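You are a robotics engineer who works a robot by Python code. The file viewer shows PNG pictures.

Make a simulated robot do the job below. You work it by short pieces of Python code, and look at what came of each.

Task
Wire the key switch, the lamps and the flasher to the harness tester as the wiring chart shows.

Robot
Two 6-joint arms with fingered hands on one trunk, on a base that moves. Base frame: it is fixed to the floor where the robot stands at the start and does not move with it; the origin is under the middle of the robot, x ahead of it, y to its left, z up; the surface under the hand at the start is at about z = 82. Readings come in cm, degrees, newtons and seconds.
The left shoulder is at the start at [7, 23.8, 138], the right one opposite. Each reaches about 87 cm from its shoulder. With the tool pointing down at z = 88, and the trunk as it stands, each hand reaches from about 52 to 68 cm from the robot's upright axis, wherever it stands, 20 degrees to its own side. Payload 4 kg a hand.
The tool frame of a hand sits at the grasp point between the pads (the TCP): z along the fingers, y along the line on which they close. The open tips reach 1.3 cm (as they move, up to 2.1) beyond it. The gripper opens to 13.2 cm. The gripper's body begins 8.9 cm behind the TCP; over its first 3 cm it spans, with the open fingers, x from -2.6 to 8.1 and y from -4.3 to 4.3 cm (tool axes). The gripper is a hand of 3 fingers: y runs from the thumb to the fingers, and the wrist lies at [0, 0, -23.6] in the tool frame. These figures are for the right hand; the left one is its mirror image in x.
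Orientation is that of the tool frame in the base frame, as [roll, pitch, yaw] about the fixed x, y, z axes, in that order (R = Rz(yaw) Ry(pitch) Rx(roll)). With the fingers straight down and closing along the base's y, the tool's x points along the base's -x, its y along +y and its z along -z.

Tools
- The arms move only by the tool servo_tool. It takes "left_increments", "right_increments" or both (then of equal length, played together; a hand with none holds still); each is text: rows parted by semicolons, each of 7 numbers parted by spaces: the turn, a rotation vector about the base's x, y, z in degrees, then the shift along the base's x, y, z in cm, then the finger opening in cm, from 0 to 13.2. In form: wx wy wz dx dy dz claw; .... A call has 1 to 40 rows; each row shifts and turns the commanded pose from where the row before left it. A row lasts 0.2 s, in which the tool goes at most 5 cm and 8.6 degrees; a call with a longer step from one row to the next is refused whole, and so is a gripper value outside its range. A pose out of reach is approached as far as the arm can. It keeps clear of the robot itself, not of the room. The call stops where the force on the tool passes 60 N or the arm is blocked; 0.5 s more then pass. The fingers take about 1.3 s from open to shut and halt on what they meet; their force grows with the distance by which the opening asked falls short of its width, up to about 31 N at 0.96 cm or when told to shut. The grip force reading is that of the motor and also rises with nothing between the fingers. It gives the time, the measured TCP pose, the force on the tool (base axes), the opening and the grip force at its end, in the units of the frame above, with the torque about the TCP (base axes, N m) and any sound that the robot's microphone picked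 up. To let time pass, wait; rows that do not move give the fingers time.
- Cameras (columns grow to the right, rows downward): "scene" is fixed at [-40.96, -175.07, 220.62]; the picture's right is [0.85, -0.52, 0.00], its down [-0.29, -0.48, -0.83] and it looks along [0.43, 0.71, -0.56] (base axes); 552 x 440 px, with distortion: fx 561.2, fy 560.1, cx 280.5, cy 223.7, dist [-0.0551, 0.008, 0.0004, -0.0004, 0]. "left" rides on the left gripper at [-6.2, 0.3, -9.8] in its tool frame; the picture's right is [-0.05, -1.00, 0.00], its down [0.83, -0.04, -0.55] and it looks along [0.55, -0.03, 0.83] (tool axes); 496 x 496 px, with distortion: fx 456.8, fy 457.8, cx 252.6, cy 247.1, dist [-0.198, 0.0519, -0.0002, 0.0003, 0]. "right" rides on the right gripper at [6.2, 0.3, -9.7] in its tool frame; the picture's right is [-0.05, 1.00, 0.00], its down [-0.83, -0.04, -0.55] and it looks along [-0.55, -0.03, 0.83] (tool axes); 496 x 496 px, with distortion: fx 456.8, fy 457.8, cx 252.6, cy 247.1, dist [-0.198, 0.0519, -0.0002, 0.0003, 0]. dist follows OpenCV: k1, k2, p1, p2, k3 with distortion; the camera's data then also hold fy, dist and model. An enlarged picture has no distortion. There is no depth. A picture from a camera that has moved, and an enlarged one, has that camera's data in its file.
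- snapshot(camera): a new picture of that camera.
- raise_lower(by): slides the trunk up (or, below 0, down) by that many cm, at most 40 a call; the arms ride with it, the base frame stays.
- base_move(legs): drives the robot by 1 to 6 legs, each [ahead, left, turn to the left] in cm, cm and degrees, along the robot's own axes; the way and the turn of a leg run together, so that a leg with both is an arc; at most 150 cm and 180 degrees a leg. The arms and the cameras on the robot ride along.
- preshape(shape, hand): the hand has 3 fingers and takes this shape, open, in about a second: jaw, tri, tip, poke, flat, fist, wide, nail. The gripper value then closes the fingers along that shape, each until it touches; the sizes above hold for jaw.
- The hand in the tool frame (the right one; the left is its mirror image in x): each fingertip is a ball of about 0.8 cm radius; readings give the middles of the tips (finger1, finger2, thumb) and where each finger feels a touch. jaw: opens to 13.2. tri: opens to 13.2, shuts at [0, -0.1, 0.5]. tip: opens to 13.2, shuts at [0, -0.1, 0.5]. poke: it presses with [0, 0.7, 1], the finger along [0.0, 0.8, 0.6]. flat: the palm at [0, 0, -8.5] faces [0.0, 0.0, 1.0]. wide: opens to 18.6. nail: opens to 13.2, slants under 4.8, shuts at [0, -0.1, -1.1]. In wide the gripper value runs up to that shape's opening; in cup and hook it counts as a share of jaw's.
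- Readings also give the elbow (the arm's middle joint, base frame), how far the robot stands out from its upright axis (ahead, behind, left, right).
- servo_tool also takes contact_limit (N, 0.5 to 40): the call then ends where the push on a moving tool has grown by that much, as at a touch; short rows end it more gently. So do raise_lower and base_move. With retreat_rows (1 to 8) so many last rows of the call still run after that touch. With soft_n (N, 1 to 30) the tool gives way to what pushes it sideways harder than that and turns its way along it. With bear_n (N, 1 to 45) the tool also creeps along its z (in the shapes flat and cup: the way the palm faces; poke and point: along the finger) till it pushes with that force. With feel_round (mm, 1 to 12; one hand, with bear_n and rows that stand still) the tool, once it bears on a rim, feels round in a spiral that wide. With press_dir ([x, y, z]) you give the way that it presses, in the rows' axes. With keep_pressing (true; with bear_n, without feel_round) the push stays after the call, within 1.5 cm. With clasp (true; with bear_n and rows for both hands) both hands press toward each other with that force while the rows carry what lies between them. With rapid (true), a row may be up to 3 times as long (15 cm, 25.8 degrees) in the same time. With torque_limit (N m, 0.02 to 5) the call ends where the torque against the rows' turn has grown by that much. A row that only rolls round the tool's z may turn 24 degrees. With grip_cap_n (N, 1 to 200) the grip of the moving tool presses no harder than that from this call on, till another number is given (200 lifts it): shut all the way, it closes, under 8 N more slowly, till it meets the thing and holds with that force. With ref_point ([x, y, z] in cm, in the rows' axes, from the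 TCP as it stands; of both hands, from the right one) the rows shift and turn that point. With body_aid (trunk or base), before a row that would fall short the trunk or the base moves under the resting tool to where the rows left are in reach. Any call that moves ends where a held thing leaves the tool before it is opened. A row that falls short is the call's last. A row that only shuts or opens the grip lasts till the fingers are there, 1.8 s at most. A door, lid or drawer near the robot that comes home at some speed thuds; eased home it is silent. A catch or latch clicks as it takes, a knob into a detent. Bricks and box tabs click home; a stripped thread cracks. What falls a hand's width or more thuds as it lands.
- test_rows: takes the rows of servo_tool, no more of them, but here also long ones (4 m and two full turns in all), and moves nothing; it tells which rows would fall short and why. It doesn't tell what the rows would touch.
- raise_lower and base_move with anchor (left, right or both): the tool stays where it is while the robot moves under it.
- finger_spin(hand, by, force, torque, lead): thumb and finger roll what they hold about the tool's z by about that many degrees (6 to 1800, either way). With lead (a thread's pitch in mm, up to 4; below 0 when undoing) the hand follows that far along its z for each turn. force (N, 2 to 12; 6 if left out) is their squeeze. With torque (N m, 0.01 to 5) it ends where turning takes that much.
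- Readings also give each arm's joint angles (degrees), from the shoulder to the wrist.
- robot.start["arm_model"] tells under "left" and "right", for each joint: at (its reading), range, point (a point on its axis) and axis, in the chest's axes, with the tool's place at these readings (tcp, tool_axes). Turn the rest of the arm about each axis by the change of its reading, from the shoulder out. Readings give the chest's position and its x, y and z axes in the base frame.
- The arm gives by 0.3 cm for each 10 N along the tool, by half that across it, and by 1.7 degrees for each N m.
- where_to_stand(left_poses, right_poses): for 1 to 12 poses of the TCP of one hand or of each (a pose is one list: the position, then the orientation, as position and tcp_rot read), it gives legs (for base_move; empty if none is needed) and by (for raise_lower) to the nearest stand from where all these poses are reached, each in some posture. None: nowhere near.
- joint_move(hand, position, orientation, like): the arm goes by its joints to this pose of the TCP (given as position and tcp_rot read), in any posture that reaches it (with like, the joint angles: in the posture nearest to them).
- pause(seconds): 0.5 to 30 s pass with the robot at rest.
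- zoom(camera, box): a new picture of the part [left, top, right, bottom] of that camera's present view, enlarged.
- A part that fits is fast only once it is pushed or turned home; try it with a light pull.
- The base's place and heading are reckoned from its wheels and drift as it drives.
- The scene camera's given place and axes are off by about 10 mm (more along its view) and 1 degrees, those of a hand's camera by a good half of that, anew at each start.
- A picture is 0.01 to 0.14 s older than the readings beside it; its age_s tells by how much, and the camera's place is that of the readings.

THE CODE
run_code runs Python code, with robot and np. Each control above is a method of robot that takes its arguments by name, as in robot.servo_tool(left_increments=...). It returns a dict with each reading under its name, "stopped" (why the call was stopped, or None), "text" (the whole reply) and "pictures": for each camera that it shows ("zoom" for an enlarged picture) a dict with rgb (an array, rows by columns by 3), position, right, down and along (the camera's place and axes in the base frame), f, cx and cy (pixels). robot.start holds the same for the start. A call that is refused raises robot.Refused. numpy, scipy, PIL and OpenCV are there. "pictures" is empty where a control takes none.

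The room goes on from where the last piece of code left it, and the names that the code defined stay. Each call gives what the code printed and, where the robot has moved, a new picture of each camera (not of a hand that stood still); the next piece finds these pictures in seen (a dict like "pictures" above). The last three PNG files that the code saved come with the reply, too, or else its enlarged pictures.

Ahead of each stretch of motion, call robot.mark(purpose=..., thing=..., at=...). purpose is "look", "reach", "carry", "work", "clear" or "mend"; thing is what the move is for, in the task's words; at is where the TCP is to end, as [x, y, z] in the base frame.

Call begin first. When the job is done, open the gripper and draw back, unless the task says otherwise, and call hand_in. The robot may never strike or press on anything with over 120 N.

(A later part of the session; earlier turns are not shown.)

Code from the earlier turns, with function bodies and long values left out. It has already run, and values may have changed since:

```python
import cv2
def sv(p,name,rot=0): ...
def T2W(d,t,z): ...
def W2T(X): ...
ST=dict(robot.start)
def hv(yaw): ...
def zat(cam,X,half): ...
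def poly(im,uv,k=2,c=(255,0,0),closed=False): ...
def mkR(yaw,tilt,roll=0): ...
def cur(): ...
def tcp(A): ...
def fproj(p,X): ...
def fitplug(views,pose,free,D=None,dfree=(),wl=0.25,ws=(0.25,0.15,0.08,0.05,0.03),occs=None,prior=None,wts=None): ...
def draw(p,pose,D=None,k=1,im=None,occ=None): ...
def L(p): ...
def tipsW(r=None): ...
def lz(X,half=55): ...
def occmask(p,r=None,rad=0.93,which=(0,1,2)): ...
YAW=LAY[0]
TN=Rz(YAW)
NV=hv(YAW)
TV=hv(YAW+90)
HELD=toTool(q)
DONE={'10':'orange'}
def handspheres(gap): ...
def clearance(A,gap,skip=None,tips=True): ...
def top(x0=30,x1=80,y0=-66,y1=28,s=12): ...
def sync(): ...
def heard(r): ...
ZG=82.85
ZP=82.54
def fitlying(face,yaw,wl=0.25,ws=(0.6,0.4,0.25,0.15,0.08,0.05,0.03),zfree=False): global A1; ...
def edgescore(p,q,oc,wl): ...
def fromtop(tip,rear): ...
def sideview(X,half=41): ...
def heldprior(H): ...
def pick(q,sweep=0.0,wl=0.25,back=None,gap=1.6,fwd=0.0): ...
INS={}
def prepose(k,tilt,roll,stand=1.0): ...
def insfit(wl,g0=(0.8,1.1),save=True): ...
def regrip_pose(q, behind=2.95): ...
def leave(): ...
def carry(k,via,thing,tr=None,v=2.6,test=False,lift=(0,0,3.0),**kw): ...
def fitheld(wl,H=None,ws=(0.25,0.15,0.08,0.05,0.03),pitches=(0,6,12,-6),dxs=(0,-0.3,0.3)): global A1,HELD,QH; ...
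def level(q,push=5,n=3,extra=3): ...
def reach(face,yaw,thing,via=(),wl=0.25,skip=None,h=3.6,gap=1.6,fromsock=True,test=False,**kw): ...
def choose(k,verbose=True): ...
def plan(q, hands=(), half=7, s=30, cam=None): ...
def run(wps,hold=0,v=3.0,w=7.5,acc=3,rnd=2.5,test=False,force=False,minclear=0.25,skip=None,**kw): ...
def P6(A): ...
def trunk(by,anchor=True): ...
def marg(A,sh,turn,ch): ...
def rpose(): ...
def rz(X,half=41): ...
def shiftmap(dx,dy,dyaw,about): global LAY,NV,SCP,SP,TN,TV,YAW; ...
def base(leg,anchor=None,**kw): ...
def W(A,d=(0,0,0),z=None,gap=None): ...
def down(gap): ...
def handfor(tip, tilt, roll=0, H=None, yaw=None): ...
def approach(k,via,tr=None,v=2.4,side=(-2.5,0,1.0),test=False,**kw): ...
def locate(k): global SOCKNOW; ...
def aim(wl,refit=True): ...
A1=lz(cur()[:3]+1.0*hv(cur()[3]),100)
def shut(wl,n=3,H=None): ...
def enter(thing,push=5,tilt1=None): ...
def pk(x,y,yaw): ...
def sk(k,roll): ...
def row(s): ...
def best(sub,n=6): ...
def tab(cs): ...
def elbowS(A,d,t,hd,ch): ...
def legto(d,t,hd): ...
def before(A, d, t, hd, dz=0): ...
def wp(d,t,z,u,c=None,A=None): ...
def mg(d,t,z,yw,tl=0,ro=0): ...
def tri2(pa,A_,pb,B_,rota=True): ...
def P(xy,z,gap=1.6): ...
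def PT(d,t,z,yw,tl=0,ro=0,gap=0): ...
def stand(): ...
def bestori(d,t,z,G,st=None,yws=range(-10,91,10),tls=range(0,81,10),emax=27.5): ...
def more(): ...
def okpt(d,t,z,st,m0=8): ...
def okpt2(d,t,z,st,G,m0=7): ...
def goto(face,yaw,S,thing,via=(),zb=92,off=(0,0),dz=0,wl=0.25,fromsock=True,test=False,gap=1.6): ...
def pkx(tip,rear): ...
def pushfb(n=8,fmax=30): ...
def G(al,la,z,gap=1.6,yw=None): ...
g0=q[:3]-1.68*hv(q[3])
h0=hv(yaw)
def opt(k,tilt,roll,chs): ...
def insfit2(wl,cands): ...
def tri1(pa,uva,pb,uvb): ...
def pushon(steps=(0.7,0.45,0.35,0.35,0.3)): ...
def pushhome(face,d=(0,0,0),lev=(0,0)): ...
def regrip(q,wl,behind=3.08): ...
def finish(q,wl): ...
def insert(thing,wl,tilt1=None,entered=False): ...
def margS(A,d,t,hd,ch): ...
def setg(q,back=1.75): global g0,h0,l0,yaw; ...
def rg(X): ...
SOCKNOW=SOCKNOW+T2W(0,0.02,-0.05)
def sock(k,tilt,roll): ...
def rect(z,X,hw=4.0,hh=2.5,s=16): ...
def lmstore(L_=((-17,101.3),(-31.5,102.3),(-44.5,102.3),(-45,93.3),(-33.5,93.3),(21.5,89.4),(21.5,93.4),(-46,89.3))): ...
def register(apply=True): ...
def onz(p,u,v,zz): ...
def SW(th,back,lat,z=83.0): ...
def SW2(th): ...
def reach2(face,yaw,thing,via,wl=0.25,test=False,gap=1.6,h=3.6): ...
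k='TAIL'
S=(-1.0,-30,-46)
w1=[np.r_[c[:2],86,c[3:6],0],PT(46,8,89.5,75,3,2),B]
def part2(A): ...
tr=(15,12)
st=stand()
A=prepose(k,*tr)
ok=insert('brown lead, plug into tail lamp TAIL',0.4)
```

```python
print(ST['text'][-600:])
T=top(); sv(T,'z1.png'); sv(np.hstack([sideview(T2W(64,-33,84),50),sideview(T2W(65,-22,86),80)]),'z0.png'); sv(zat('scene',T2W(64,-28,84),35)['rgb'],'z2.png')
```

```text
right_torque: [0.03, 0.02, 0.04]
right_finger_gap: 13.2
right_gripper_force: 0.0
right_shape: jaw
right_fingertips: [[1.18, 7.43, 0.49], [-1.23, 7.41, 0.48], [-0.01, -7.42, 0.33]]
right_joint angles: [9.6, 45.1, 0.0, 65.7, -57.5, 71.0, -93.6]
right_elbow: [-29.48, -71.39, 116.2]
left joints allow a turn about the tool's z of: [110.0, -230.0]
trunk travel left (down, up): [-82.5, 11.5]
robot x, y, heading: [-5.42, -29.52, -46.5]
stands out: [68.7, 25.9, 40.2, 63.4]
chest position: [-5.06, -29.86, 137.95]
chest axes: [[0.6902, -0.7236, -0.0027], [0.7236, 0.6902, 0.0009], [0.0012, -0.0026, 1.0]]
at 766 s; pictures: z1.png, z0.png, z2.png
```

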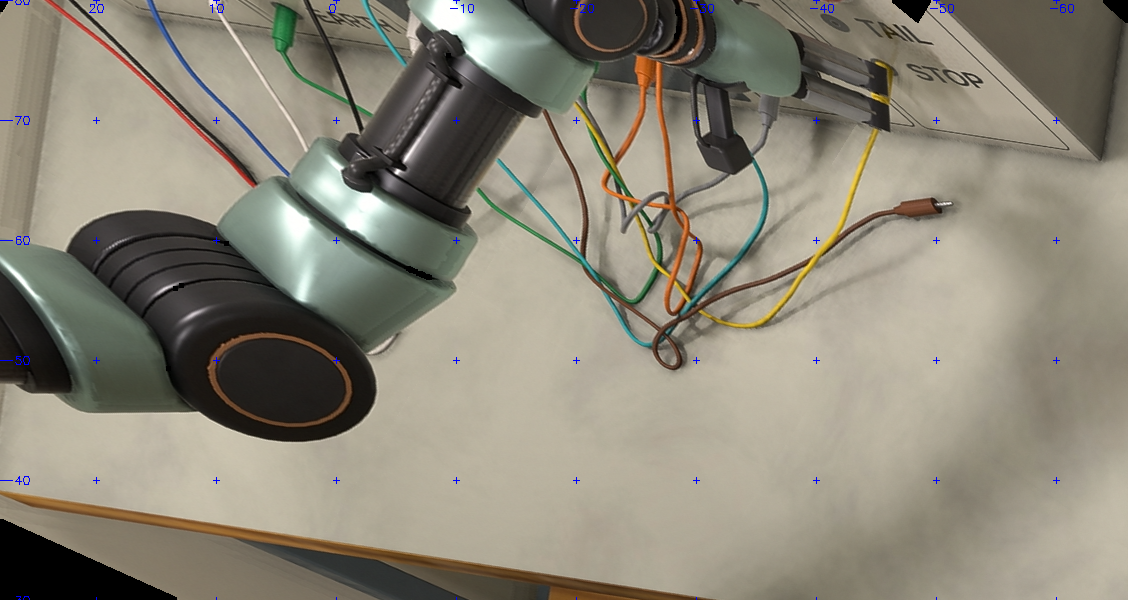

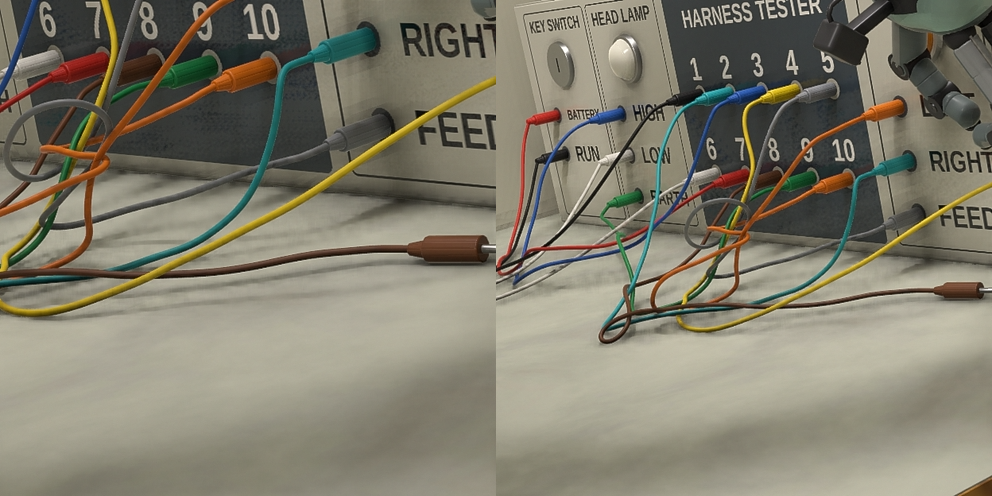

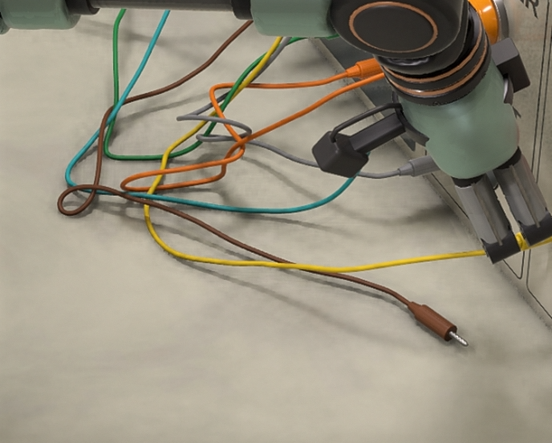

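```python
face,yaw=fromtop((953,204),(892,212)); print(face,yaw,W2T(face),yaw-YAW)
zr=rz(face,41); zs=zat('scene',face,22)
q,_,e=fitplug([zr],np.r_[face,yaw,0],[0,1,3],ws=(0.6,0.4,0.25,0.15,0.08,0.05),wl=0.4); print(q,W2T(q[:3]),edgescore(zr,q,None,0.4) if False else '')
q2,_,e=fitplug([zs],np.r_[face,yaw,0],[0,1,3],ws=(0.6,0.4,0.25,0.15,0.08,0.05),wl=0.4); print(q2,W2T(q2[:3]))
sv(np.hstack([np.rot90(draw(zr,q),-1),cv2.resize(draw(zs,q),(618,496))]),'z0.png')
# yellow strand: two views
zr2=rz(T2W(66,-34,86),75); zs2=zat('scene',T2W(66,-34,86),42)
def ymask(im):
    h=cv2.cvtColor(im,cv2.COLOR_RGB2HSV); return (h[...,0]>21)&(h[...,0]<33)&(h[...,1]>170)&(h[...,2]>110)
from scipy.ndimage import distance_transform_edt as edt, map_coordinates as mc
D1=edt(~ymask(zr2['rgb'])); D2=edt(~ymask(zs2['rgb'])); YS=[]
for d in np.arange(59,72.1,1.5):
    tt,zz=np.meshgrid(np.arange(-46,-24,0.1),np.arange(82,91,0.1)); P=np.stack([np.full_like(tt,d),tt,zz],-1)@TN.T
    u1=fproj(zr2,P);u2=fproj(zs2,P); c_=mc(D1,[u1[...,1],u1[...,0]],order=1,cval=99)+mc(D2,[u2[...,1],u2[...,0]],order=1,cval=99)
    m=c_<=c_.min()+0.3; YS.append((d,tt[m].mean(),zz[m].mean())); print(np.round(YS[-1],1),round(c_.min(),1),np.ptp(tt[m]).round(1))
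sv(np.hstack([np.rot90(zr2['rgb'],-1),cv2.resize(zs2['rgb'],(618,496))]),'z1.png')
```

```text
[ 62.79 -49.84  82.54] -82.52844082340759 [ 69.58 -39.81  82.54] -73.86408350565203
[ 63.67 -49.78  82.54 -81.79   0.  ] [ 70.44 -39.62  82.54] 
[ 62.87 -50.05  82.54 -82.     0.  ] [ 69.69 -40.01  82.54]
[ 59.  -28.9  83.1] 0.0 0.5
[ 60.5 -30.6  83.6] 0.0 0.2
[ 62.  -32.3  84.3] 0.0 0.6
[ 63.5 -34.5  85.3] 0.0 1.0
[ 65.  -36.5  86.3] 0.0 0.6
[ 66.5 -37.8  87.2] 0.0 0.9
[ 68.  -39.1  88.1] 0.0 0.9
[ 69.5 -40.5  88.9] 0.0 0.5
[ 71.  -40.6  89. ] 2.8 0.3
at 766 s; pictures: z0.png, z1.png
```

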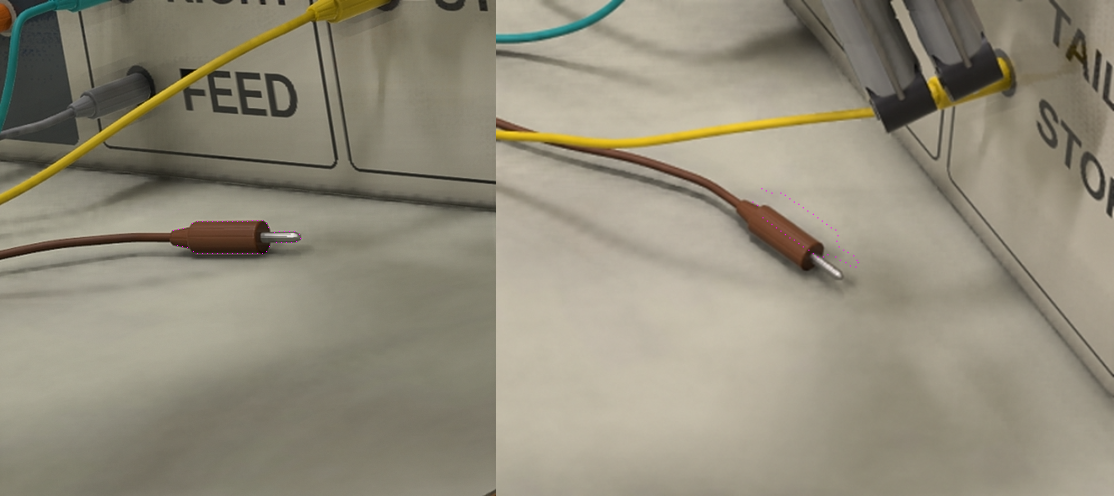

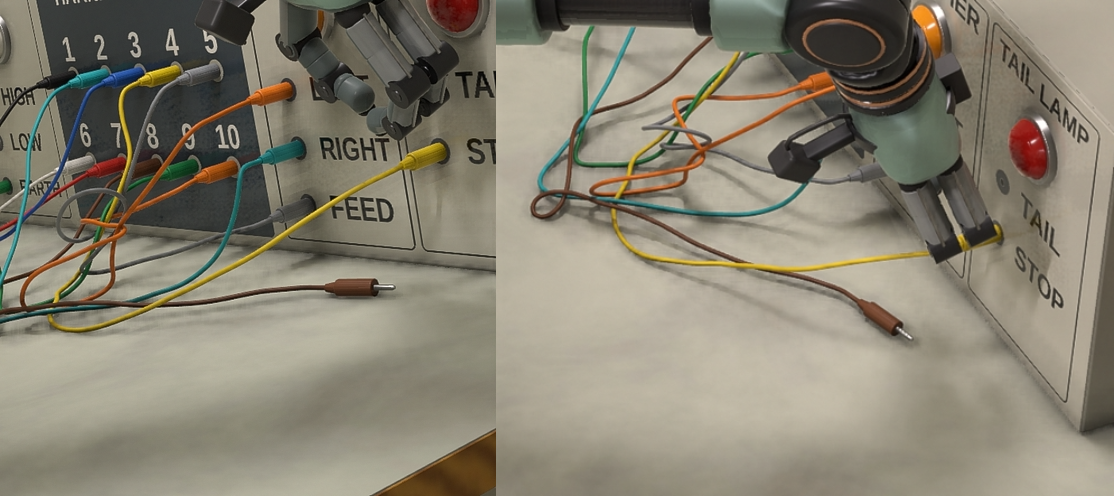

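```python
q,_,e=fitplug([zr,zs],np.r_[63.0,-50,82.8,-82,0],[0,1,2,3,4],ws=(0.4,0.25,0.15,0.08,0.05),wl=0.4); print(q,W2T(q[:3]))
zl=lz(q[:3],60); sv(np.hstack([np.rot90(draw(zr,q),-1),draw(zl,q)]),'z0.png')
st=stand(); setg(np.r_[q[:2],ZP,q[3],0],1.85); print(W2T(g0),yaw-YAW)
YSx=np.array(YS[:-1]+[(72.4,-41.7,89.6)]); YSx=np.array([np.interp(np.arange(59,72.4,0.3),YSx[:,0],YSx[:,i]) for i in range(3)]).T
def ycl(A):
    S_=handspheres(A[6]); X=(S_[:,:3]@mkR(*A[3:6]).T+tcp(A))@TN; D=np.linalg.norm(X[:,None]-YSx[None],axis=2)-S_[:,3:4]-0.17; i,j=np.unravel_index(D.argmin(),D.shape); return round(D.min(),2),YSx[j].round(1)
for al,z_,dy in ((0,ZG,0),(0,ZG,10),(-1,83.5,10),(-2.5,85,10),(-2.5,87,10),(-3,89,10),(-3,91,10),(-3,89,30),(-3,87,30),(-3,85,30)):
    A=G(al,0,z_,1.6,yaw+dy); print(al,z_,dy,{n:round(float(v),2) for n,v in clearance(A,1.6).items()},ycl(A),[round(margS(A,*st[:3],ch)) for ch in (138,135,132)])
```

```text
[ 62.57 -50.4   82.92 -83.22   0.83] [ 69.45 -40.4   82.92]
[ 68.95 -38.62  82.54] -74.55539793242424
0 82.85 0 {'panel': 0.36, 'lamp': 3.43, 'plug': 0.85} (np.float64(0.78), array([ 71. , -41.1,  89.3])) [-99, 19, 28]
0 82.85 10 {'panel': 0.68, 'lamp': 3.42, 'plug': 0.65} (np.float64(0.69), array([ 71.3, -41.2,  89.3])) [-99, 19, 28]
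-1 83.5 10 {'panel': 0.95, 'lamp': 3.48, 'plug': 1.65} (np.float64(1.06), array([ 65.3, -36.8,  86.5])) [13, 25, 26]
-2.5 85 10 {'panel': 1.35, 'lamp': 3.2, 'plug': 3.71} (np.float64(-0.42), array([ 64.7, -36.1,  86.1])) [26, 28, 22]
-2.5 87 10 {'panel': 1.35, 'lamp': 2.47, 'plug': 3.95} (np.float64(-0.74), array([ 66.8, -38.1,  87.4])) [30, 24, 19]
-3 89 10 {'panel': 1.48, 'lamp': 1.97, 'plug': 3.54} (np.float64(0.66), array([ 67.1, -38.4,  87.6])) [25, 20, 15]
-3 91 10 {'panel': 1.48, 'lamp': 1.78, 'plug': 3.49} (np.float64(2.43), array([ 67.7, -38.9,  87.9])) [22, 16, 12]
-3 89 30 {'panel': 2.54, 'lamp': 2.04, 'plug': 2.33} (np.float64(0.41), array([ 67.7, -38.9,  87.9])) [25, 20, 15]
-3 87 30 {'panel': 2.54, 'lamp': 2.41, 'plug': 2.26} (np.float64(-0.8), array([ 67.1, -38.4,  87.6])) [29, 23, 18]
-3 85 30 {'panel': 2.54, 'lamp': 3.07, 'plug': 2.33} (np.float64(-0.11), array([ 65. , -36.5,  86.3])) [28, 27, 22]
at 766 s; pictures: z0.png
```

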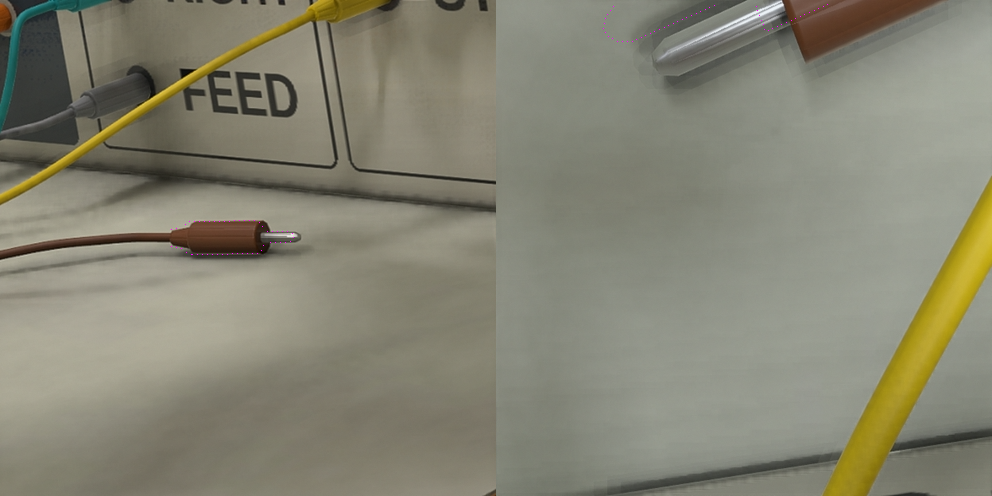

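```python
q3,_,e=fitplug([zr,zs,zl],np.r_[63.1,-50,82.6,-82,0],[0,1,2,3],ws=(0.4,0.25,0.15,0.08,0.05),wl=0.4); print(q3,W2T(q3[:3]))
ql,_,e=fitplug([zl],np.r_[63.2,-49.9,ZP,-82,0],[0,1],ws=(0.4,0.25,0.15,0.08,0.05),wl=0.4); print(ql,W2T(ql[:3])); sv(draw(zl,ql),'z0.png')
setg(ql,1.85)
for dy in (0,8,15,20):
    for ro in (0,4,-4):
        A=G(0,-0.1,ZG,1.5,yaw+dy); A[5]=ro; print(dy,ro,{n:round(float(v),2) for n,v in clearance(A,1.5).items()},[round(margS(A,*st[:3],ch)) for ch in (136,135,134)])
st0=st
for ch in (135,134.5): st=(*st0[:3],ch); opt('TAIL',15,12,(ch,))
st=st0; sync()
L1=G(-1,-0.8,94.5,1.6,yaw+22); c=cur()
w=[np.r_[c[:3]-2*NV+[0,0,0.6],c[3],c[4]-2,c[5],1.4],PT(67.5,-40,94.8,YAW-25,8,5,1.6),L1]
Q=run(w,test=True); print(W2T(L1[:3]))
```

```text
[ 62.85 -50.13  82.64 -80.4    0.  ] [ 69.68 -40.09  82.64]
[ 63.19 -50.08  82.54 -82.     0.  ] [ 70.01 -39.99  82.54]
0 0 {'panel': -0.0, 'lamp': 3.37, 'plug': 0.65} [12, 17, 21]
0 4 {'panel': 0.24, 'lamp': 3.93, 'plug': 0.94} [21, 25, 28]
0 -4 {'panel': -0.22, 'lamp': 2.36, 'plug': 0.48} [-99, 1, 10]
8 0 {'panel': 0.26, 'lamp': 3.37, 'plug': 0.62} [12, 17, 21]
8 4 {'panel': 0.49, 'lamp': 3.79, 'plug': 0.76} [20, 24, 27]
8 -4 {'panel': -0.01, 'lamp': 2.32, 'plug': 0.55} [-99, 4, 11]
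15 0 {'panel': 0.56, 'lamp': 3.37, 'plug': 0.69} [11, 17, 21]
15 4 {'panel': 0.77, 'lamp': 3.65, 'plug': 0.69} [19, 23, 26]
15 -4 {'panel': 0.07, 'lamp': 2.29, 'plug': 0.65} [-99, 7, 13]
20 0 {'panel': 0.81, 'lamp': 3.37, 'plug': 0.74} [11, 17, 21]
20 4 {'panel': 1.02, 'lamp': 3.56, 'plug': 0.69} [18, 22, 25]
20 -4 {'panel': 0.15, 'lamp': 2.29, 'plug': 0.71} [-99, 8, 14]
15 12 {'panel': 0.47, 'lamp': 0.4, 'plug': 1.69} [[28, 28, 28]]
15 12 {'panel': 0.47, 'lamp': 0.4, 'plug': 1.69} [[27, 27, 28]]
rows 11 margin (16.2, (10, array([  37.,   14.,   62.,   12.,  -99., -111.]))) {'panel': 1.85, 'lamp': 0.73, 'plug': 3.05} every row is in reach
[ 68.43 -37.49  94.5 ]
at 766 s; pictures: scene, z0.png
```

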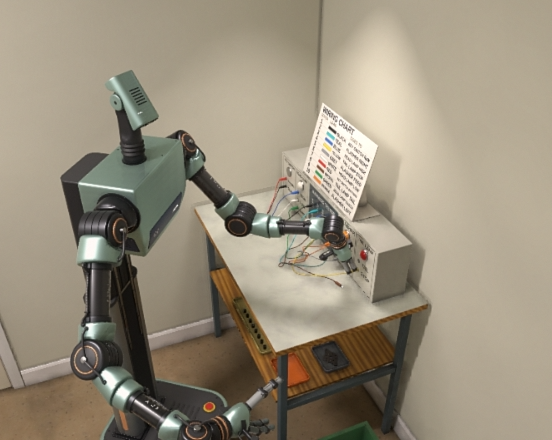

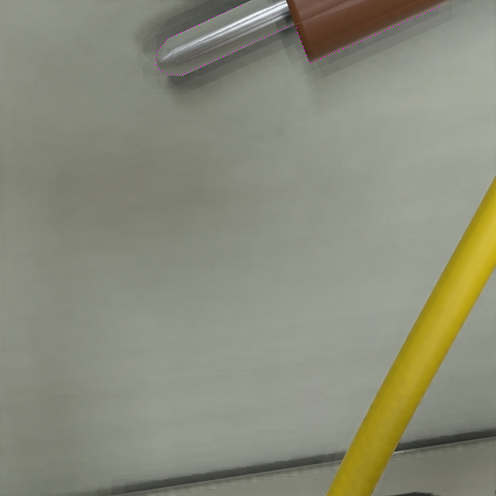

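```python
for dy in (15,22):
  for al,la,z_ in ((-1,-0.8,94.5),(-1,-0.8,93),(-1,-0.8,91.5),(-2.5,-0.5,90.5),(-3.5,-0.3,89),(-3.5,-0.3,87.5),(-3.5,-0.3,86),(-3,-0.3,84.8),(-1.5,-0.2,84.3),(0,-0.1,84.2),(0,-0.1,ZG)):
    A=G(al,la,z_,1.6,yaw+dy); print(dy,al,z_,{n:round(float(v),2) for n,v in clearance(A,1.6).items()},ycl(A),round(margS(A,*st[:3],135)))
```

```text
15 -1 94.5 {'panel': 1.48, 'lamp': 0.85, 'plug': 5.75} (np.float64(4.99), array([ 69.5, -40.5,  88.9])) 12
15 -1 93 {'panel': 1.48, 'lamp': 1.28, 'plug': 4.75} (np.float64(3.61), array([ 69.2, -40.2,  88.8])) 14
15 -1 91.5 {'panel': 1.48, 'lamp': 1.98, 'plug': 4.01} (np.float64(2.24), array([ 68.9, -39.9,  88.6])) 17
15 -2.5 90.5 {'panel': 1.62, 'lamp': 2.05, 'plug': 3.19} (np.float64(1.79), array([ 68. , -39.1,  88.1])) 18
15 -3.5 89 {'panel': 1.72, 'lamp': 1.6, 'plug': 2.36} (np.float64(0.93), array([ 66.8, -38.1,  87.4])) 20
15 -3.5 87.5 {'panel': 1.72, 'lamp': 1.84, 'plug': 2.43} (np.float64(-0.38), array([ 66.5, -37.8,  87.2])) 22
15 -3.5 86 {'panel': 1.72, 'lamp': 2.39, 'plug': 2.2} (np.float64(-0.61), array([ 64.7, -36.1,  86.1])) 25
15 -3 84.8 {'panel': 1.57, 'lamp': 2.73, 'plug': 2.84} (np.float64(-0.58), array([ 64.7, -36.1,  86.1])) 28
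15 -1.5 84.3 {'panel': 1.05, 'lamp': 2.94, 'plug': 2.74} (np.float64(0.33), array([ 65.3, -36.8,  86.5])) 29
15 0 84.2 {'panel': 0.52, 'lamp': 3.49, 'plug': 1.86} (np.float64(1.26), array([ 66.2, -37.6,  87. ])) 22
15 0 82.85 {'panel': 0.52, 'lamp': 3.37, 'plug': 0.69} (np.float64(0.79), array([ 67.1, -38.4,  87.6])) 17
22 -1 94.5 {'panel': 1.85, 'lamp': 0.73, 'plug': 5.51} (np.float64(4.9), array([ 69.5, -40.5,  88.9])) 12
22 -1 93 {'panel': 1.85, 'lamp': 1.26, 'plug': 4.55} (np.float64(3.52), array([ 69.5, -40.5,  88.9])) 14
22 -1 91.5 {'panel': 1.85, 'lamp': 2.02, 'plug': 3.78} (np.float64(2.14), array([ 68.9, -39.9,  88.6])) 17
22 -2.5 90.5 {'panel': 1.99, 'lamp': 2.1, 'plug': 2.75} (np.float64(1.72), array([ 68. , -39.1,  88.1])) 18
22 -3.5 89 {'panel': 2.09, 'lamp': 1.65, 'plug': 1.97} (np.float64(0.8), array([ 67.1, -38.4,  87.6])) 20
22 -3.5 87.5 {'panel': 2.09, 'lamp': 1.88, 'plug': 2.05} (np.float64(-0.49), array([ 66.8, -38.1,  87.4])) 22
22 -3.5 86 {'panel': 2.09, 'lamp': 2.43, 'plug': 1.79} (np.float64(-0.73), array([ 64.7, -36.1,  86.1])) 25
22 -3 84.8 {'panel': 1.95, 'lamp': 2.73, 'plug': 2.43} (np.float64(-0.39), array([ 65. , -36.5,  86.3])) 28
22 -1.5 84.3 {'panel': 1.42, 'lamp': 2.94, 'plug': 2.67} (np.float64(0.65), array([ 65.6, -37. ,  86.7])) 29
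22 0 84.2 {'panel': 0.89, 'lamp': 3.49, 'plug': 1.9} (np.float64(1.4), array([ 69.2, -40.2,  88.8])) 22
22 0 82.85 {'panel': 0.89, 'lamp': 3.37, 'plug': 0.76} (np.float64(0.66), array([ 69.2, -40.2,  88.8])) 17
at 766 s; pictures: none, as the robot has not moved
```

```python
L1=G(-1.2,-1.4,94,1.6,yaw+18)
w=[np.r_[c[:3]-2*NV+[0,0,0.6],c[3],c[4]-2,c[5],1.4],PT(67.3,-40,94.4,YAW-25,8,5,1.6),L1]
robot.mark(purpose='mend',thing='brown lead, plug dropped below TAIL',at=list(tcp(G(0,0,ZG)).round(1)))
run(w)
trunk(-3,anchor=False)
zl=lz(ql[:3]-1.0*h0,75); qq,_,e=fitplug([zl],ql,[0,1,3],ws=(0.3,0.2,0.12,0.08,0.05,0.03),wl=0.4,occs=[occmask(zl)]); print(qq,W2T(qq[:3]),edgescore(zl,qq,occmask(zl),0.4))
zr=rz(qq[:3],41); q4,_,e=fitplug([zl,zr],qq,[0,1,2,3,4],ws=(0.2,0.12,0.08,0.05,0.03),wl=0.4); print(q4)
sv(np.hstack([draw(zl,qq),sideview(T2W(69,-38,87),50)]),'z0.png')
```

```text
t 768.3 11 rows err [-0.05  0.19 -0.01  0.   -0.1   0.  ] F [0.0, 0.3, 0.0] gap 1.52 stop None [] []
trunk [-5.24, -29.62, 135.0] None [ 61.3  -47.17  91.19 -63.9   -0.2    0.1 ] [5.18, -96.86, 100.82]
[ 63.17 -50.06  82.54 -81.63   0.  ] [ 69.99 -39.97  82.54] 0.8876099438748808
[ 63.18 -50.09  82.54 -81.41  -0.62]
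at 769 s; pictures: scene, right, left, z0.png
```

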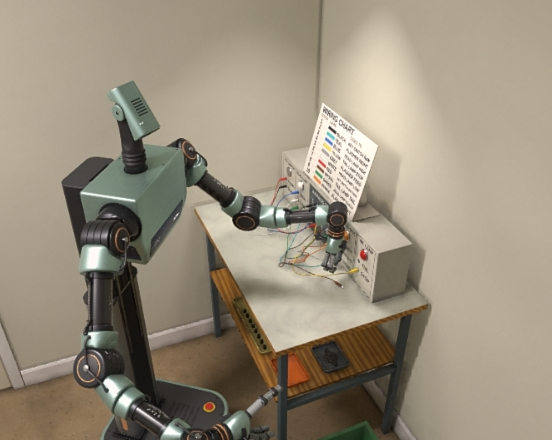

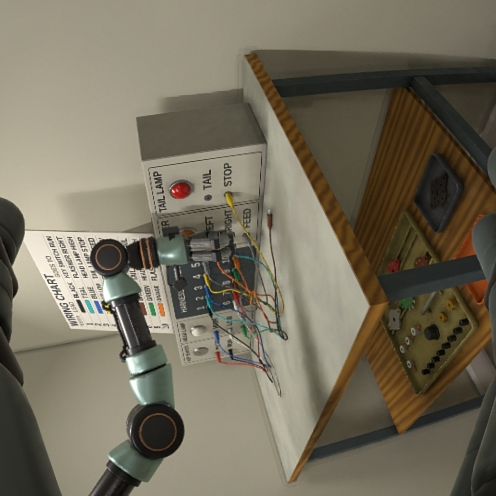

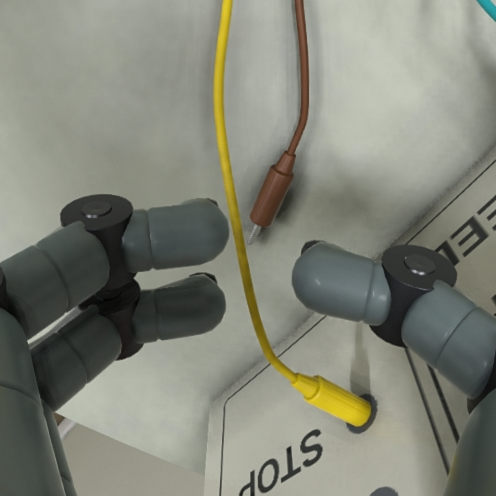

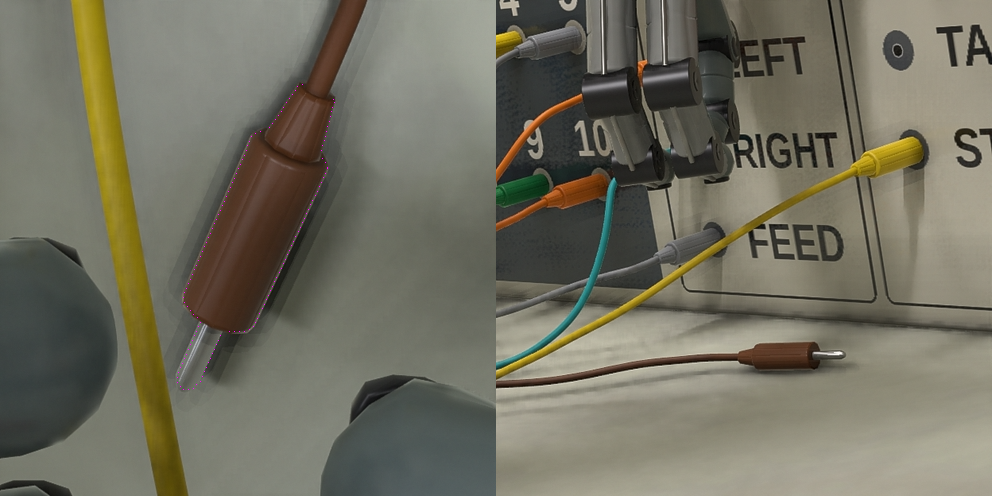

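```python
setg(qq,1.85); sync()
zl=lz(T2W(67,-38,87),200); im=zl['rgb'].copy()
for p in YSx[::3]: u=fproj(zl,T2W(*p)); cv2.circle(im,(int(u[0]),int(u[1])),3,(0,0,255),-1)
sv(im,'z0.png')
yw=yaw+16
path=[G(-3.2,-0.3,90,1.6,yw),G(-3.8,-0.1,88,1.6,yw),G(-3.8,-0.1,85.6,1.6,yw),G(-2.2,-0.15,84.5,1.6,yw),G(0,-0.1,84.2,1.6,yw)]
for A in path:
    tips=[W2T(A[:3]+a*hv(yw)+l*hv(yw+90)) for a,l in ((1.3,-1.71),(-1.3,-1.71))]
    print(W2T(A[:3]).round(1),[round(float((t_[1]-np.interp(t_[0],YSx[:,0],YSx[:,1]))*0.75),2) for t_ in tips])
Q=run(path,v=1.2,acc=2,rnd=0.8,test=True)
```

```text
[ 68.2 -35.2  90. ] [1.08, 1.8]
[ 68.2 -34.6  88. ] [1.56, 2.28]
[ 68.2 -34.6  85.6] [1.56, 2.28]
[ 68.7 -36.1  84.5] [0.67, 1.41]
[ 69.4 -38.2  84.2] [-0.42, 0.28]
rows 12 margin (16.3, (0, array([  36.,   14.,   62.,   12.,  -99., -114.]))) {'panel': 0.62, 'lamp': 1.56, 'plug': 1.8} every row is in reach
at 769 s; pictures: scene, z0.png
```

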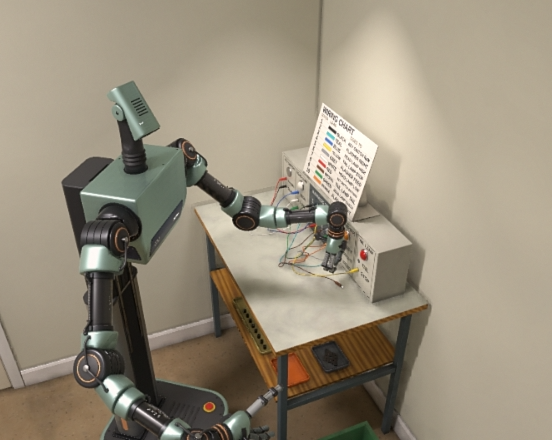

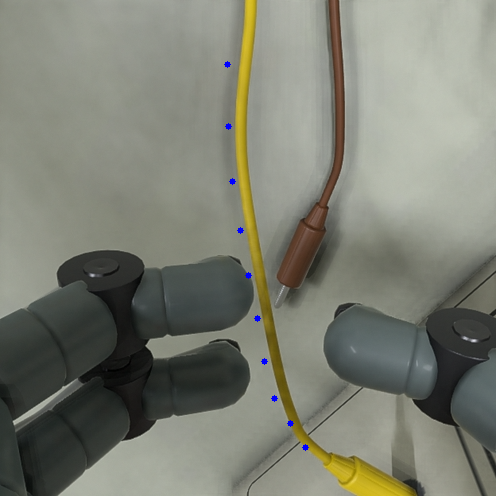

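```python
path=[G(-3.6,-0.3,90,1.6,yw),G(-4.3,-0.1,88.3,1.6,yw),G(-4.3,-0.1,85.6,1.6,yw),G(-2.4,-0.15,84.5,1.6,yw),G(0,-0.1,84.2,1.6,yw)]
robot.mark(purpose='mend',thing='brown lead, plug dropped below TAIL',at=list(tcp(G(0,0,ZG)).round(1)))
run(path,v=1.2,acc=2,rnd=0.8,hold=1)
q5=fitlying(qq[:3],qq[3],0.4); print(rg(q5),rg(cur()),q5[3]-cur()[3])
sv(np.hstack([draw(A1,q5,occ=occmask(A1)),sideview(T2W(69,-38,86),50)]),'z0.png'); sv(zat('scene',T2W(68,-38,85),25)['rgb'],'z1.png')
```

```text
t 772.2 14 rows err [ 0.25 -0.21 -0.13  0.03  0.1   0.  ] F [0.9, 0.3, 0.0] gap 1.52 stop None [] []
lying [ 63.34 -50.16  82.54 -81.42   0.  ] score 0.79 free fit [ 63.24 -49.97  82.84 -80.96  -2.48] 0.98
(1.97, 0.15) (0.25, 0.12) -15.821866932967197
at 772 s; pictures: scene, left, z0.png, z1.png
```

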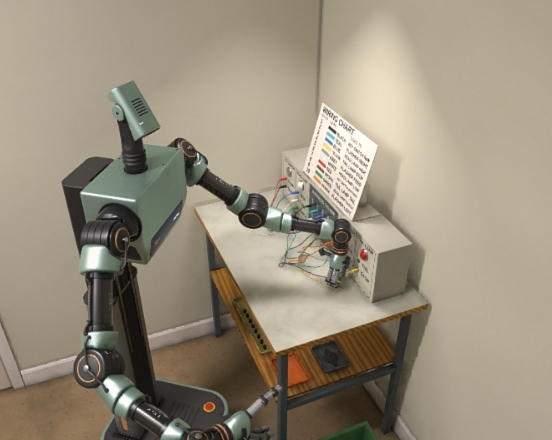

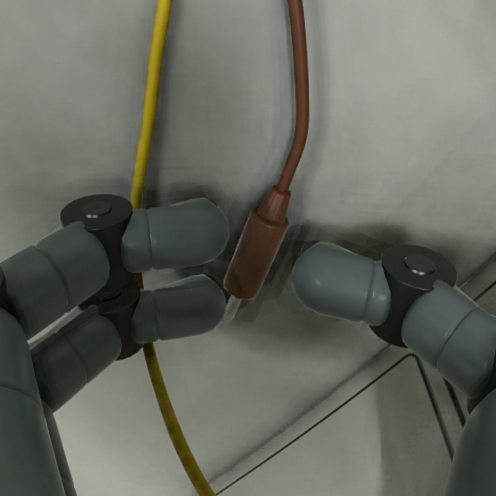

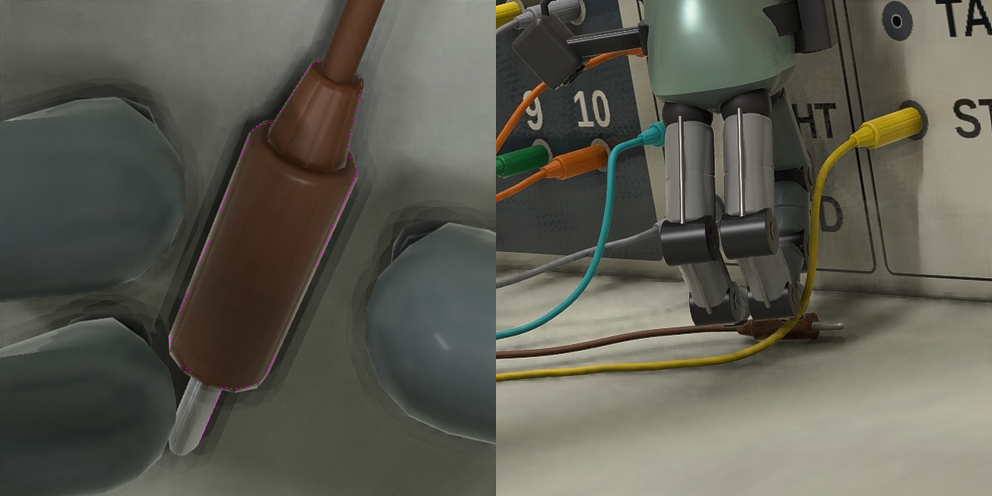

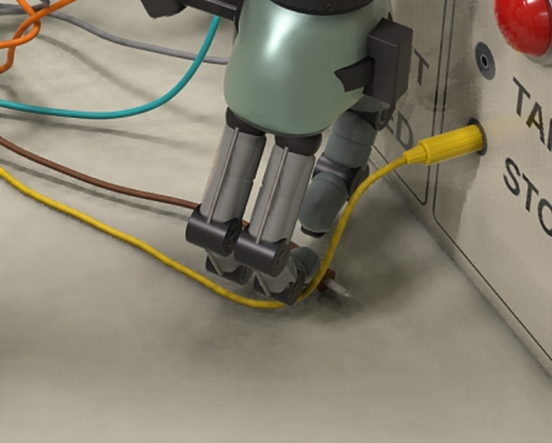

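```python
run([G(0.1,-0.02,83.7,1.6,yaw+11),G(0.1,-0.02,82.98,1.6,yaw+11)],v=0.6,acc=2,rnd=0.3,minclear=0.1,hold=1)
q5=fitlying(q5[:3],q5[3],0.4); print(rg(q5),rg(cur()),q5[3]-cur()[3],tipsW()[:,2])
if 1.55<rg(q5)[0]-rg(cur())[0]<2.15 and abs(rg(q5)[1]-rg(cur())[1])<0.45:
    if down(1.6): print(shut(0.4),HELD)
sv(sideview(T2W(69,-38,86),50),'z1.png')
```

```text
t 773.4 5 rows err [-0.25  0.02 -0.01 -0.17 -0.    0.  ] F [0.6, -1.0, 1.5] gap 1.53 stop None [] []
lying [ 63.11 -50.16  82.54 -81.58   0.  ] score 0.67 free fit [ 63.02 -49.94  82.84 -81.08  -2.48] 0.96
(1.94, -0.08) (0.04, -0.26) -10.77574584226744 [82.89 82.9  83.01]
down: tips z [82.8  82.81 82.92] touch [[-1.22, 1.66, -0.3], None, [-0.02, -1.71, -0.23]] F [1.2, -0.2, 2.6]
shut: gap 0.62 gf 4.5 [[-1.2, 0.92, -1.15], [1.17, 1.1, -1.11], [0.01, -1.25, -1.26]]
held [ 1.89 -0.15 -0.94] yaw/pitch in hand [1.62 0.72] scores [(0.91, 1), (0.9, 1), (0.88, 0), (0.44, -2)]
True (array([ 1.89, -0.15, -0.94]), array([ 1.  , -0.03, -0.01]))
at 776 s; pictures: scene, left, z0.png, z1.png
```

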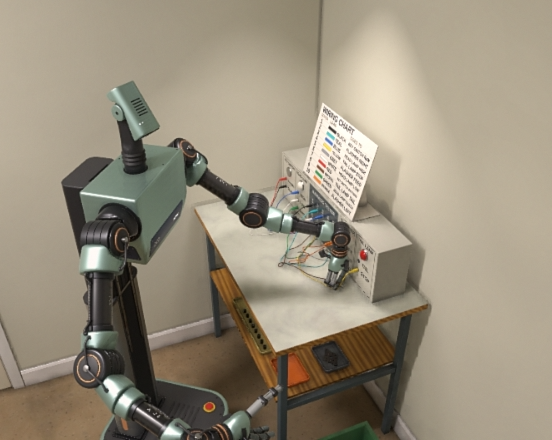

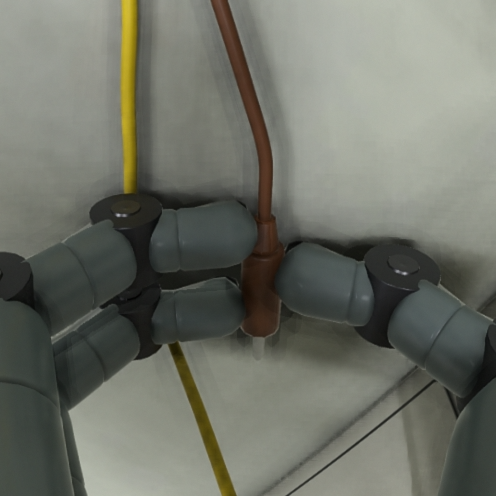

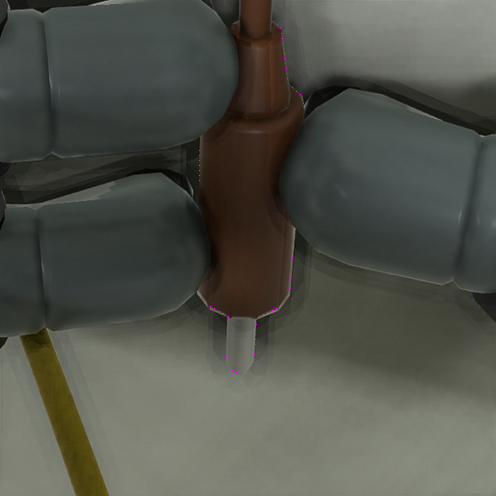

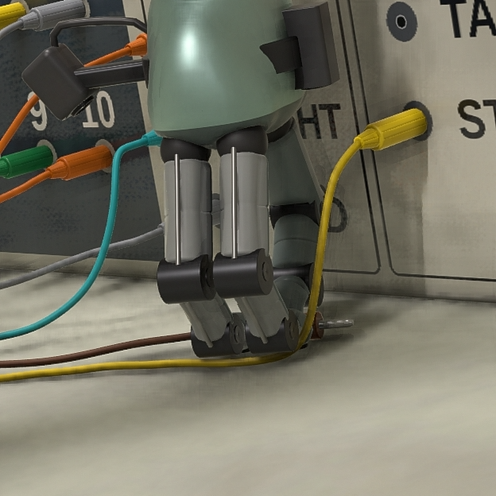

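```python
k='TAIL'; tr=(14,12); INS.update(k=k,tilt=tr[0],roll=tr[1],colour='brown'); A=prepose(k,*tr); A[2]-=0.1; c=cur(); st=stand()
opt(k,14,12,(st[3],))
wps=[np.r_[c[:2],84.0,c[3:6],0],G(-3.2,-0.2,86,0,yaw+14),G(-3.8,-0.5,89.5,0,yaw+18),PT(66.3,-36,92.8,YAW-38,3,3),PT(66,-40,94.6,YAW-10,10,9),np.r_[A[:3]+T2W(-2.2,0,0.5),A[3:],0],np.r_[A,0]]
Q=run(wps,v=1.8,acc=2,rnd=1.2,test=True,skip=k); print([round(ycl(X)[0],1) for X in Q])
```

```text
14 12 {'panel': 0.35, 'lamp': 0.15, 'plug': 1.99} [[27, 27, 27]]
rows 17 margin (12.8, (11, array([  31.,    7.,   77.,   -5., -102.,  -72.]))) {'panel': 1.09, 'lamp': 1.55, 'plug': 1.04} every row is in reach
[np.float64(0.6), np.float64(0.8), np.float64(0.2), np.float64(-1.0), np.float64(-0.9), np.float64(0.0), np.float64(1.5), np.float64(2.6), np.float64(3.6), np.float64(4.3), np.float64(4.5), np.float64(4.7), np.float64(5.0), np.float64(4.9), np.float64(4.1), np.float64(3.3), np.float64(2.8), np.float64(2.6)]
at 776 s; pictures: scene
```

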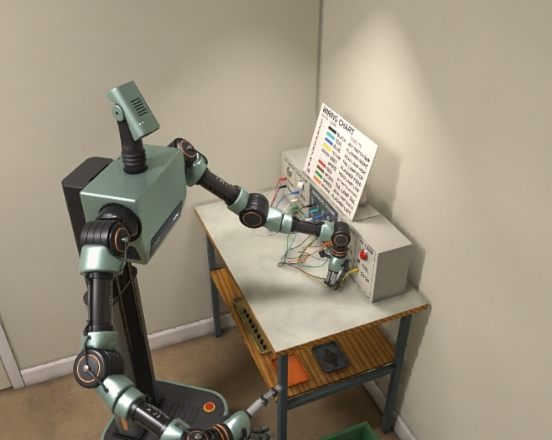

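```python
for tl,ro in ((15,12),(15,14),(14,14),(14,16),(16,12)): opt(k,tl,ro,(st[3],))
tr=(15,14); INS.update(tilt=tr[0],roll=tr[1]); A=prepose(k,*tr); A[2]-=0.1
wps[-2:]=[np.r_[A[:3]+T2W(-2.2,0,0.5),A[3:],0],np.r_[A,0]]
robot.mark(purpose='mend',thing='brown lead, plug back to tail lamp TAIL',at=list(tcp(A).round(1)))
run(wps,v=1.8,acc=2,rnd=1.2,skip=k,hold=1,grip_cap_n=9)
print(aim(0.4)); sv(sideview(T2W(65,-26,88),85),'z2.png')
```

```text
15 12 {'panel': 0.37, 'lamp': 0.22, 'plug': 1.91} [[27, 27, 27]]
15 14 {'panel': 0.37, 'lamp': 0.33, 'plug': 1.86} [[27, 27, 26]]
14 14 {'panel': 0.35, 'lamp': 0.26, 'plug': 1.94} [[27, 27, 26]]
14 16 {'panel': 0.35, 'lamp': 0.26, 'plug': 1.89} [[26, 26, 25]]
16 12 {'panel': 0.38, 'lamp': 0.29, 'plug': 1.84} [[28, 27, 27]]
t 779.4 18 rows err [ 0.09 -0.17 -0.05 -0.11  0.17  0.21] F [0.8, 0.2, -0.1] gap 0.48 stop None [] []
held [ 1.92 -0.14 -0.88] yaw/pitch in hand [2.43 1.94] scores [(0.91, 2), (0.91, 1), (0.91, 1), (0.91, 2)]
sockets ['TAIL'] 0.89 off model [ 0.01 -0.08  0.24] tip rel [-0.87 -0.07 -0.14] plug yaw/pitch -3.6 17.2 gap 0.48
True
at 780 s; pictures: scene, left, z0.png, z2.png
```

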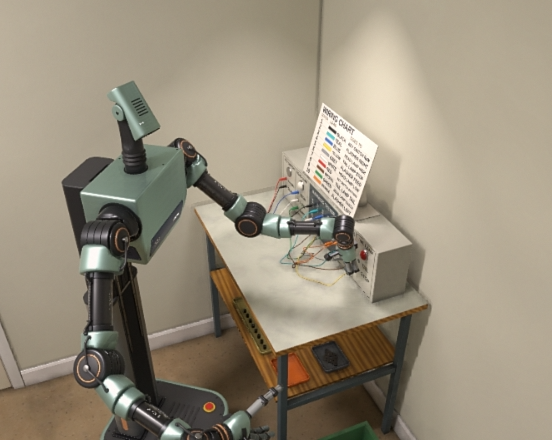

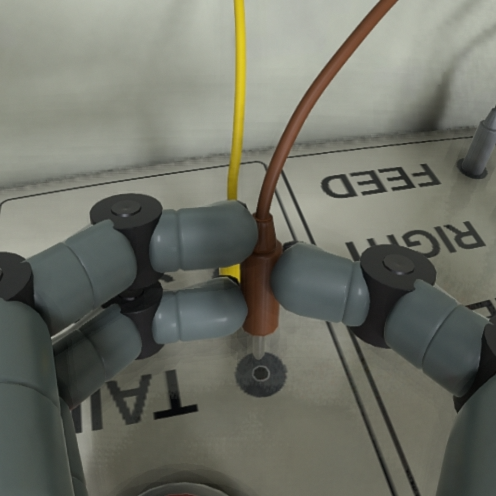

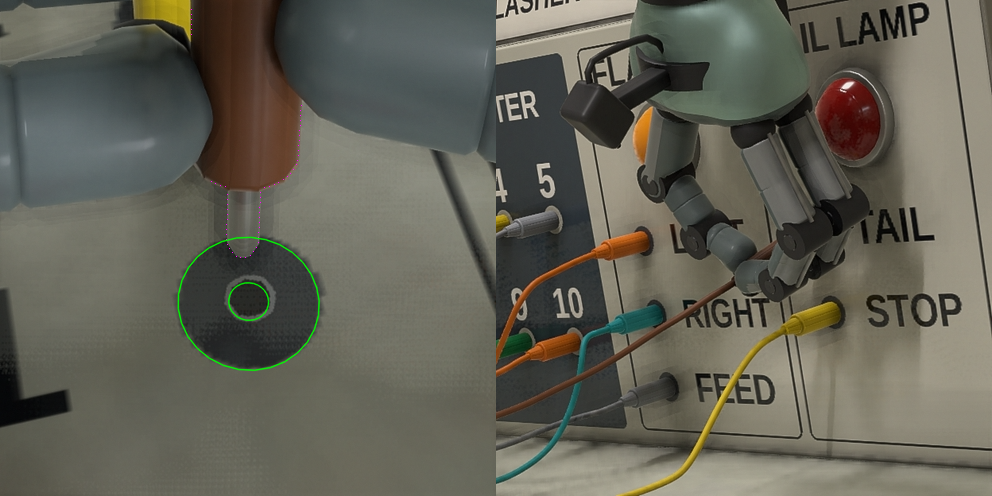

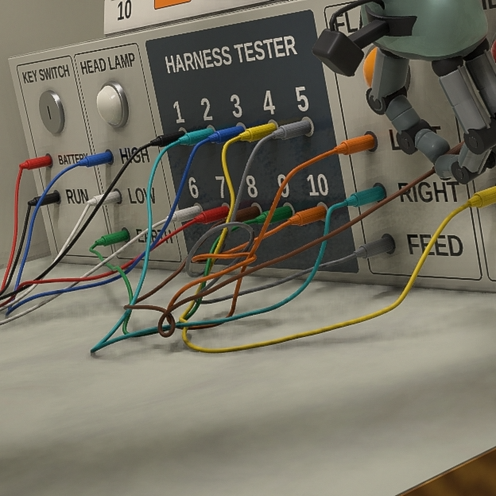

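```python
enter('brown lead, plug into tail lamp TAIL')
q,s,im=insfit(0.4); c=cur(); print('face in hand',(mkR(*c[3:]).T@(q[:3]-tcp(c))).round(2),HELD[0])
sv(np.hstack([im,sideview(SP[k]-2*NV,41)]),'z0.png')
```

```text
mouth F [-0.27 -0.24 -0.8 ] t 783.1 moved [ 0.14 -0.06  1.07] ytr [-10.22  18.05  13.91] F [-4.74  0.59 -0.9 ] gap 0.46 gf 6.9 stop None []
face rel [-1.32  0.16  0.01] yaw/pitch -1.3 0.9 score 0.91
face in hand [ 1.5  -0.1  -0.38] [ 1.92 -0.14 -0.88]
at 783 s; pictures: scene, left, z0.png
```

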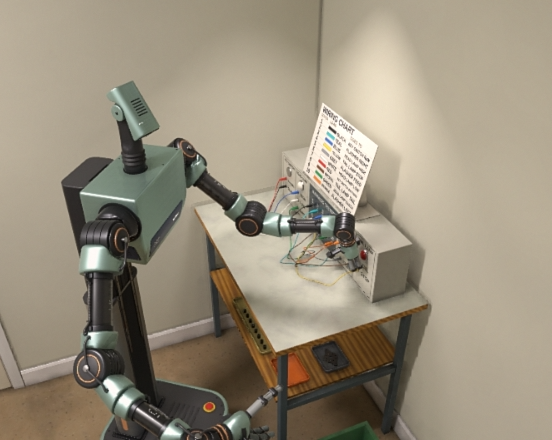

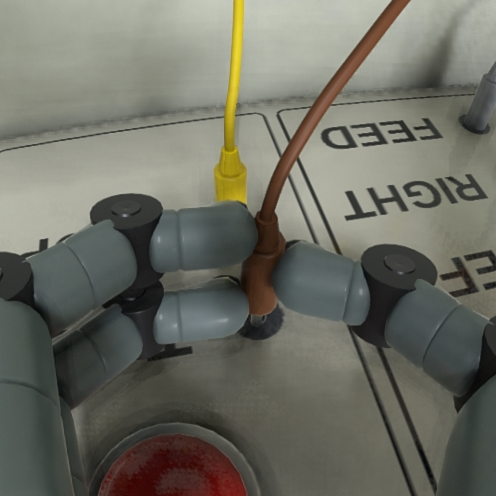

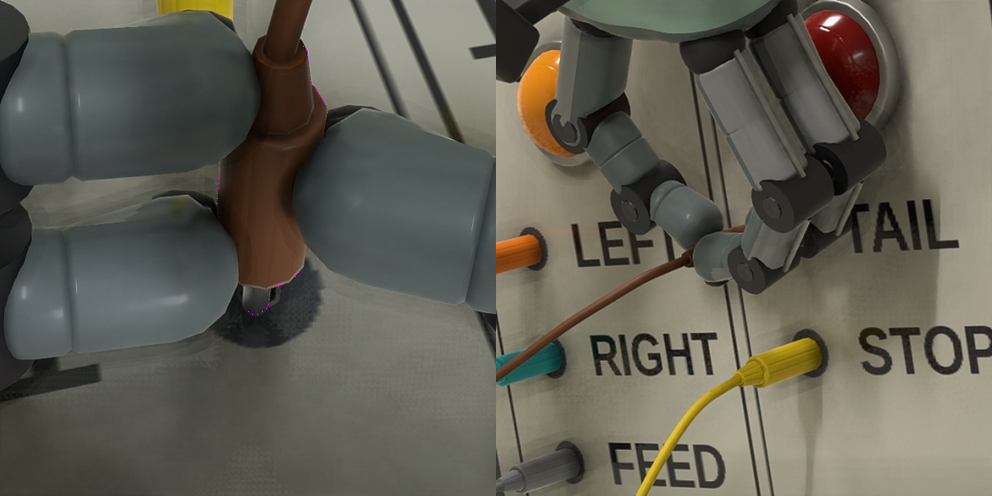

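```python
b=lz(SOCKNOW-0.3*NV,42); im=b['rgb'].copy(); im2=draw(b,q,occ=occmask(b))
for rr in (0.78,0.22): poly(im2,fproj(b,np.array([SOCKNOW+rr*(np.cos(t)*TV+np.sin(t)*np.array([0,0,1])) for t in np.linspace(0,6.3,30)])),1,(0,255,0))
u0=fproj(b,SOCKNOW); print(u0,fproj(b,SOCKNOW+0.1*TV)-u0,fproj(b,SOCKNOW+[0,0,0.1])-u0,fproj(b,SOCKNOW-0.1*NV)-u0)
g_=np.clip((im/255.)**0.6*255,0,255).astype(np.uint8)
sv(np.hstack([g_,im2]),'z0.png'); print(W2T(tipsW()[0]-SOCKNOW),W2T(tipsW()[1]-SOCKNOW),W2T(tipsW()[2]-SOCKNOW),ST.get('left_touch'),ST['left_torque'],clearance(cur(),0.46,'TAIL'))
```

```text
[244.44 272.61] [18.53 -3.61] [ 4.33 16.64] [ 0.48 -9.3 ]
[-4.15 -0.72 -0.34] [-1.85 -1.06  0.36] [-2.95  1.15  0.54] [[-0.79, 0.34, -0.81], [0.8, 0.38, -0.42], [0.25, -0.64, -0.75]] [-0.02, -0.07, 0.01] {'panel': np.float64(1.0367869142956305), 'lamp': np.float64(0.7848312261692902), 'plug': np.float64(2.9749418065254103)}
at 783 s; pictures: z0.png
```

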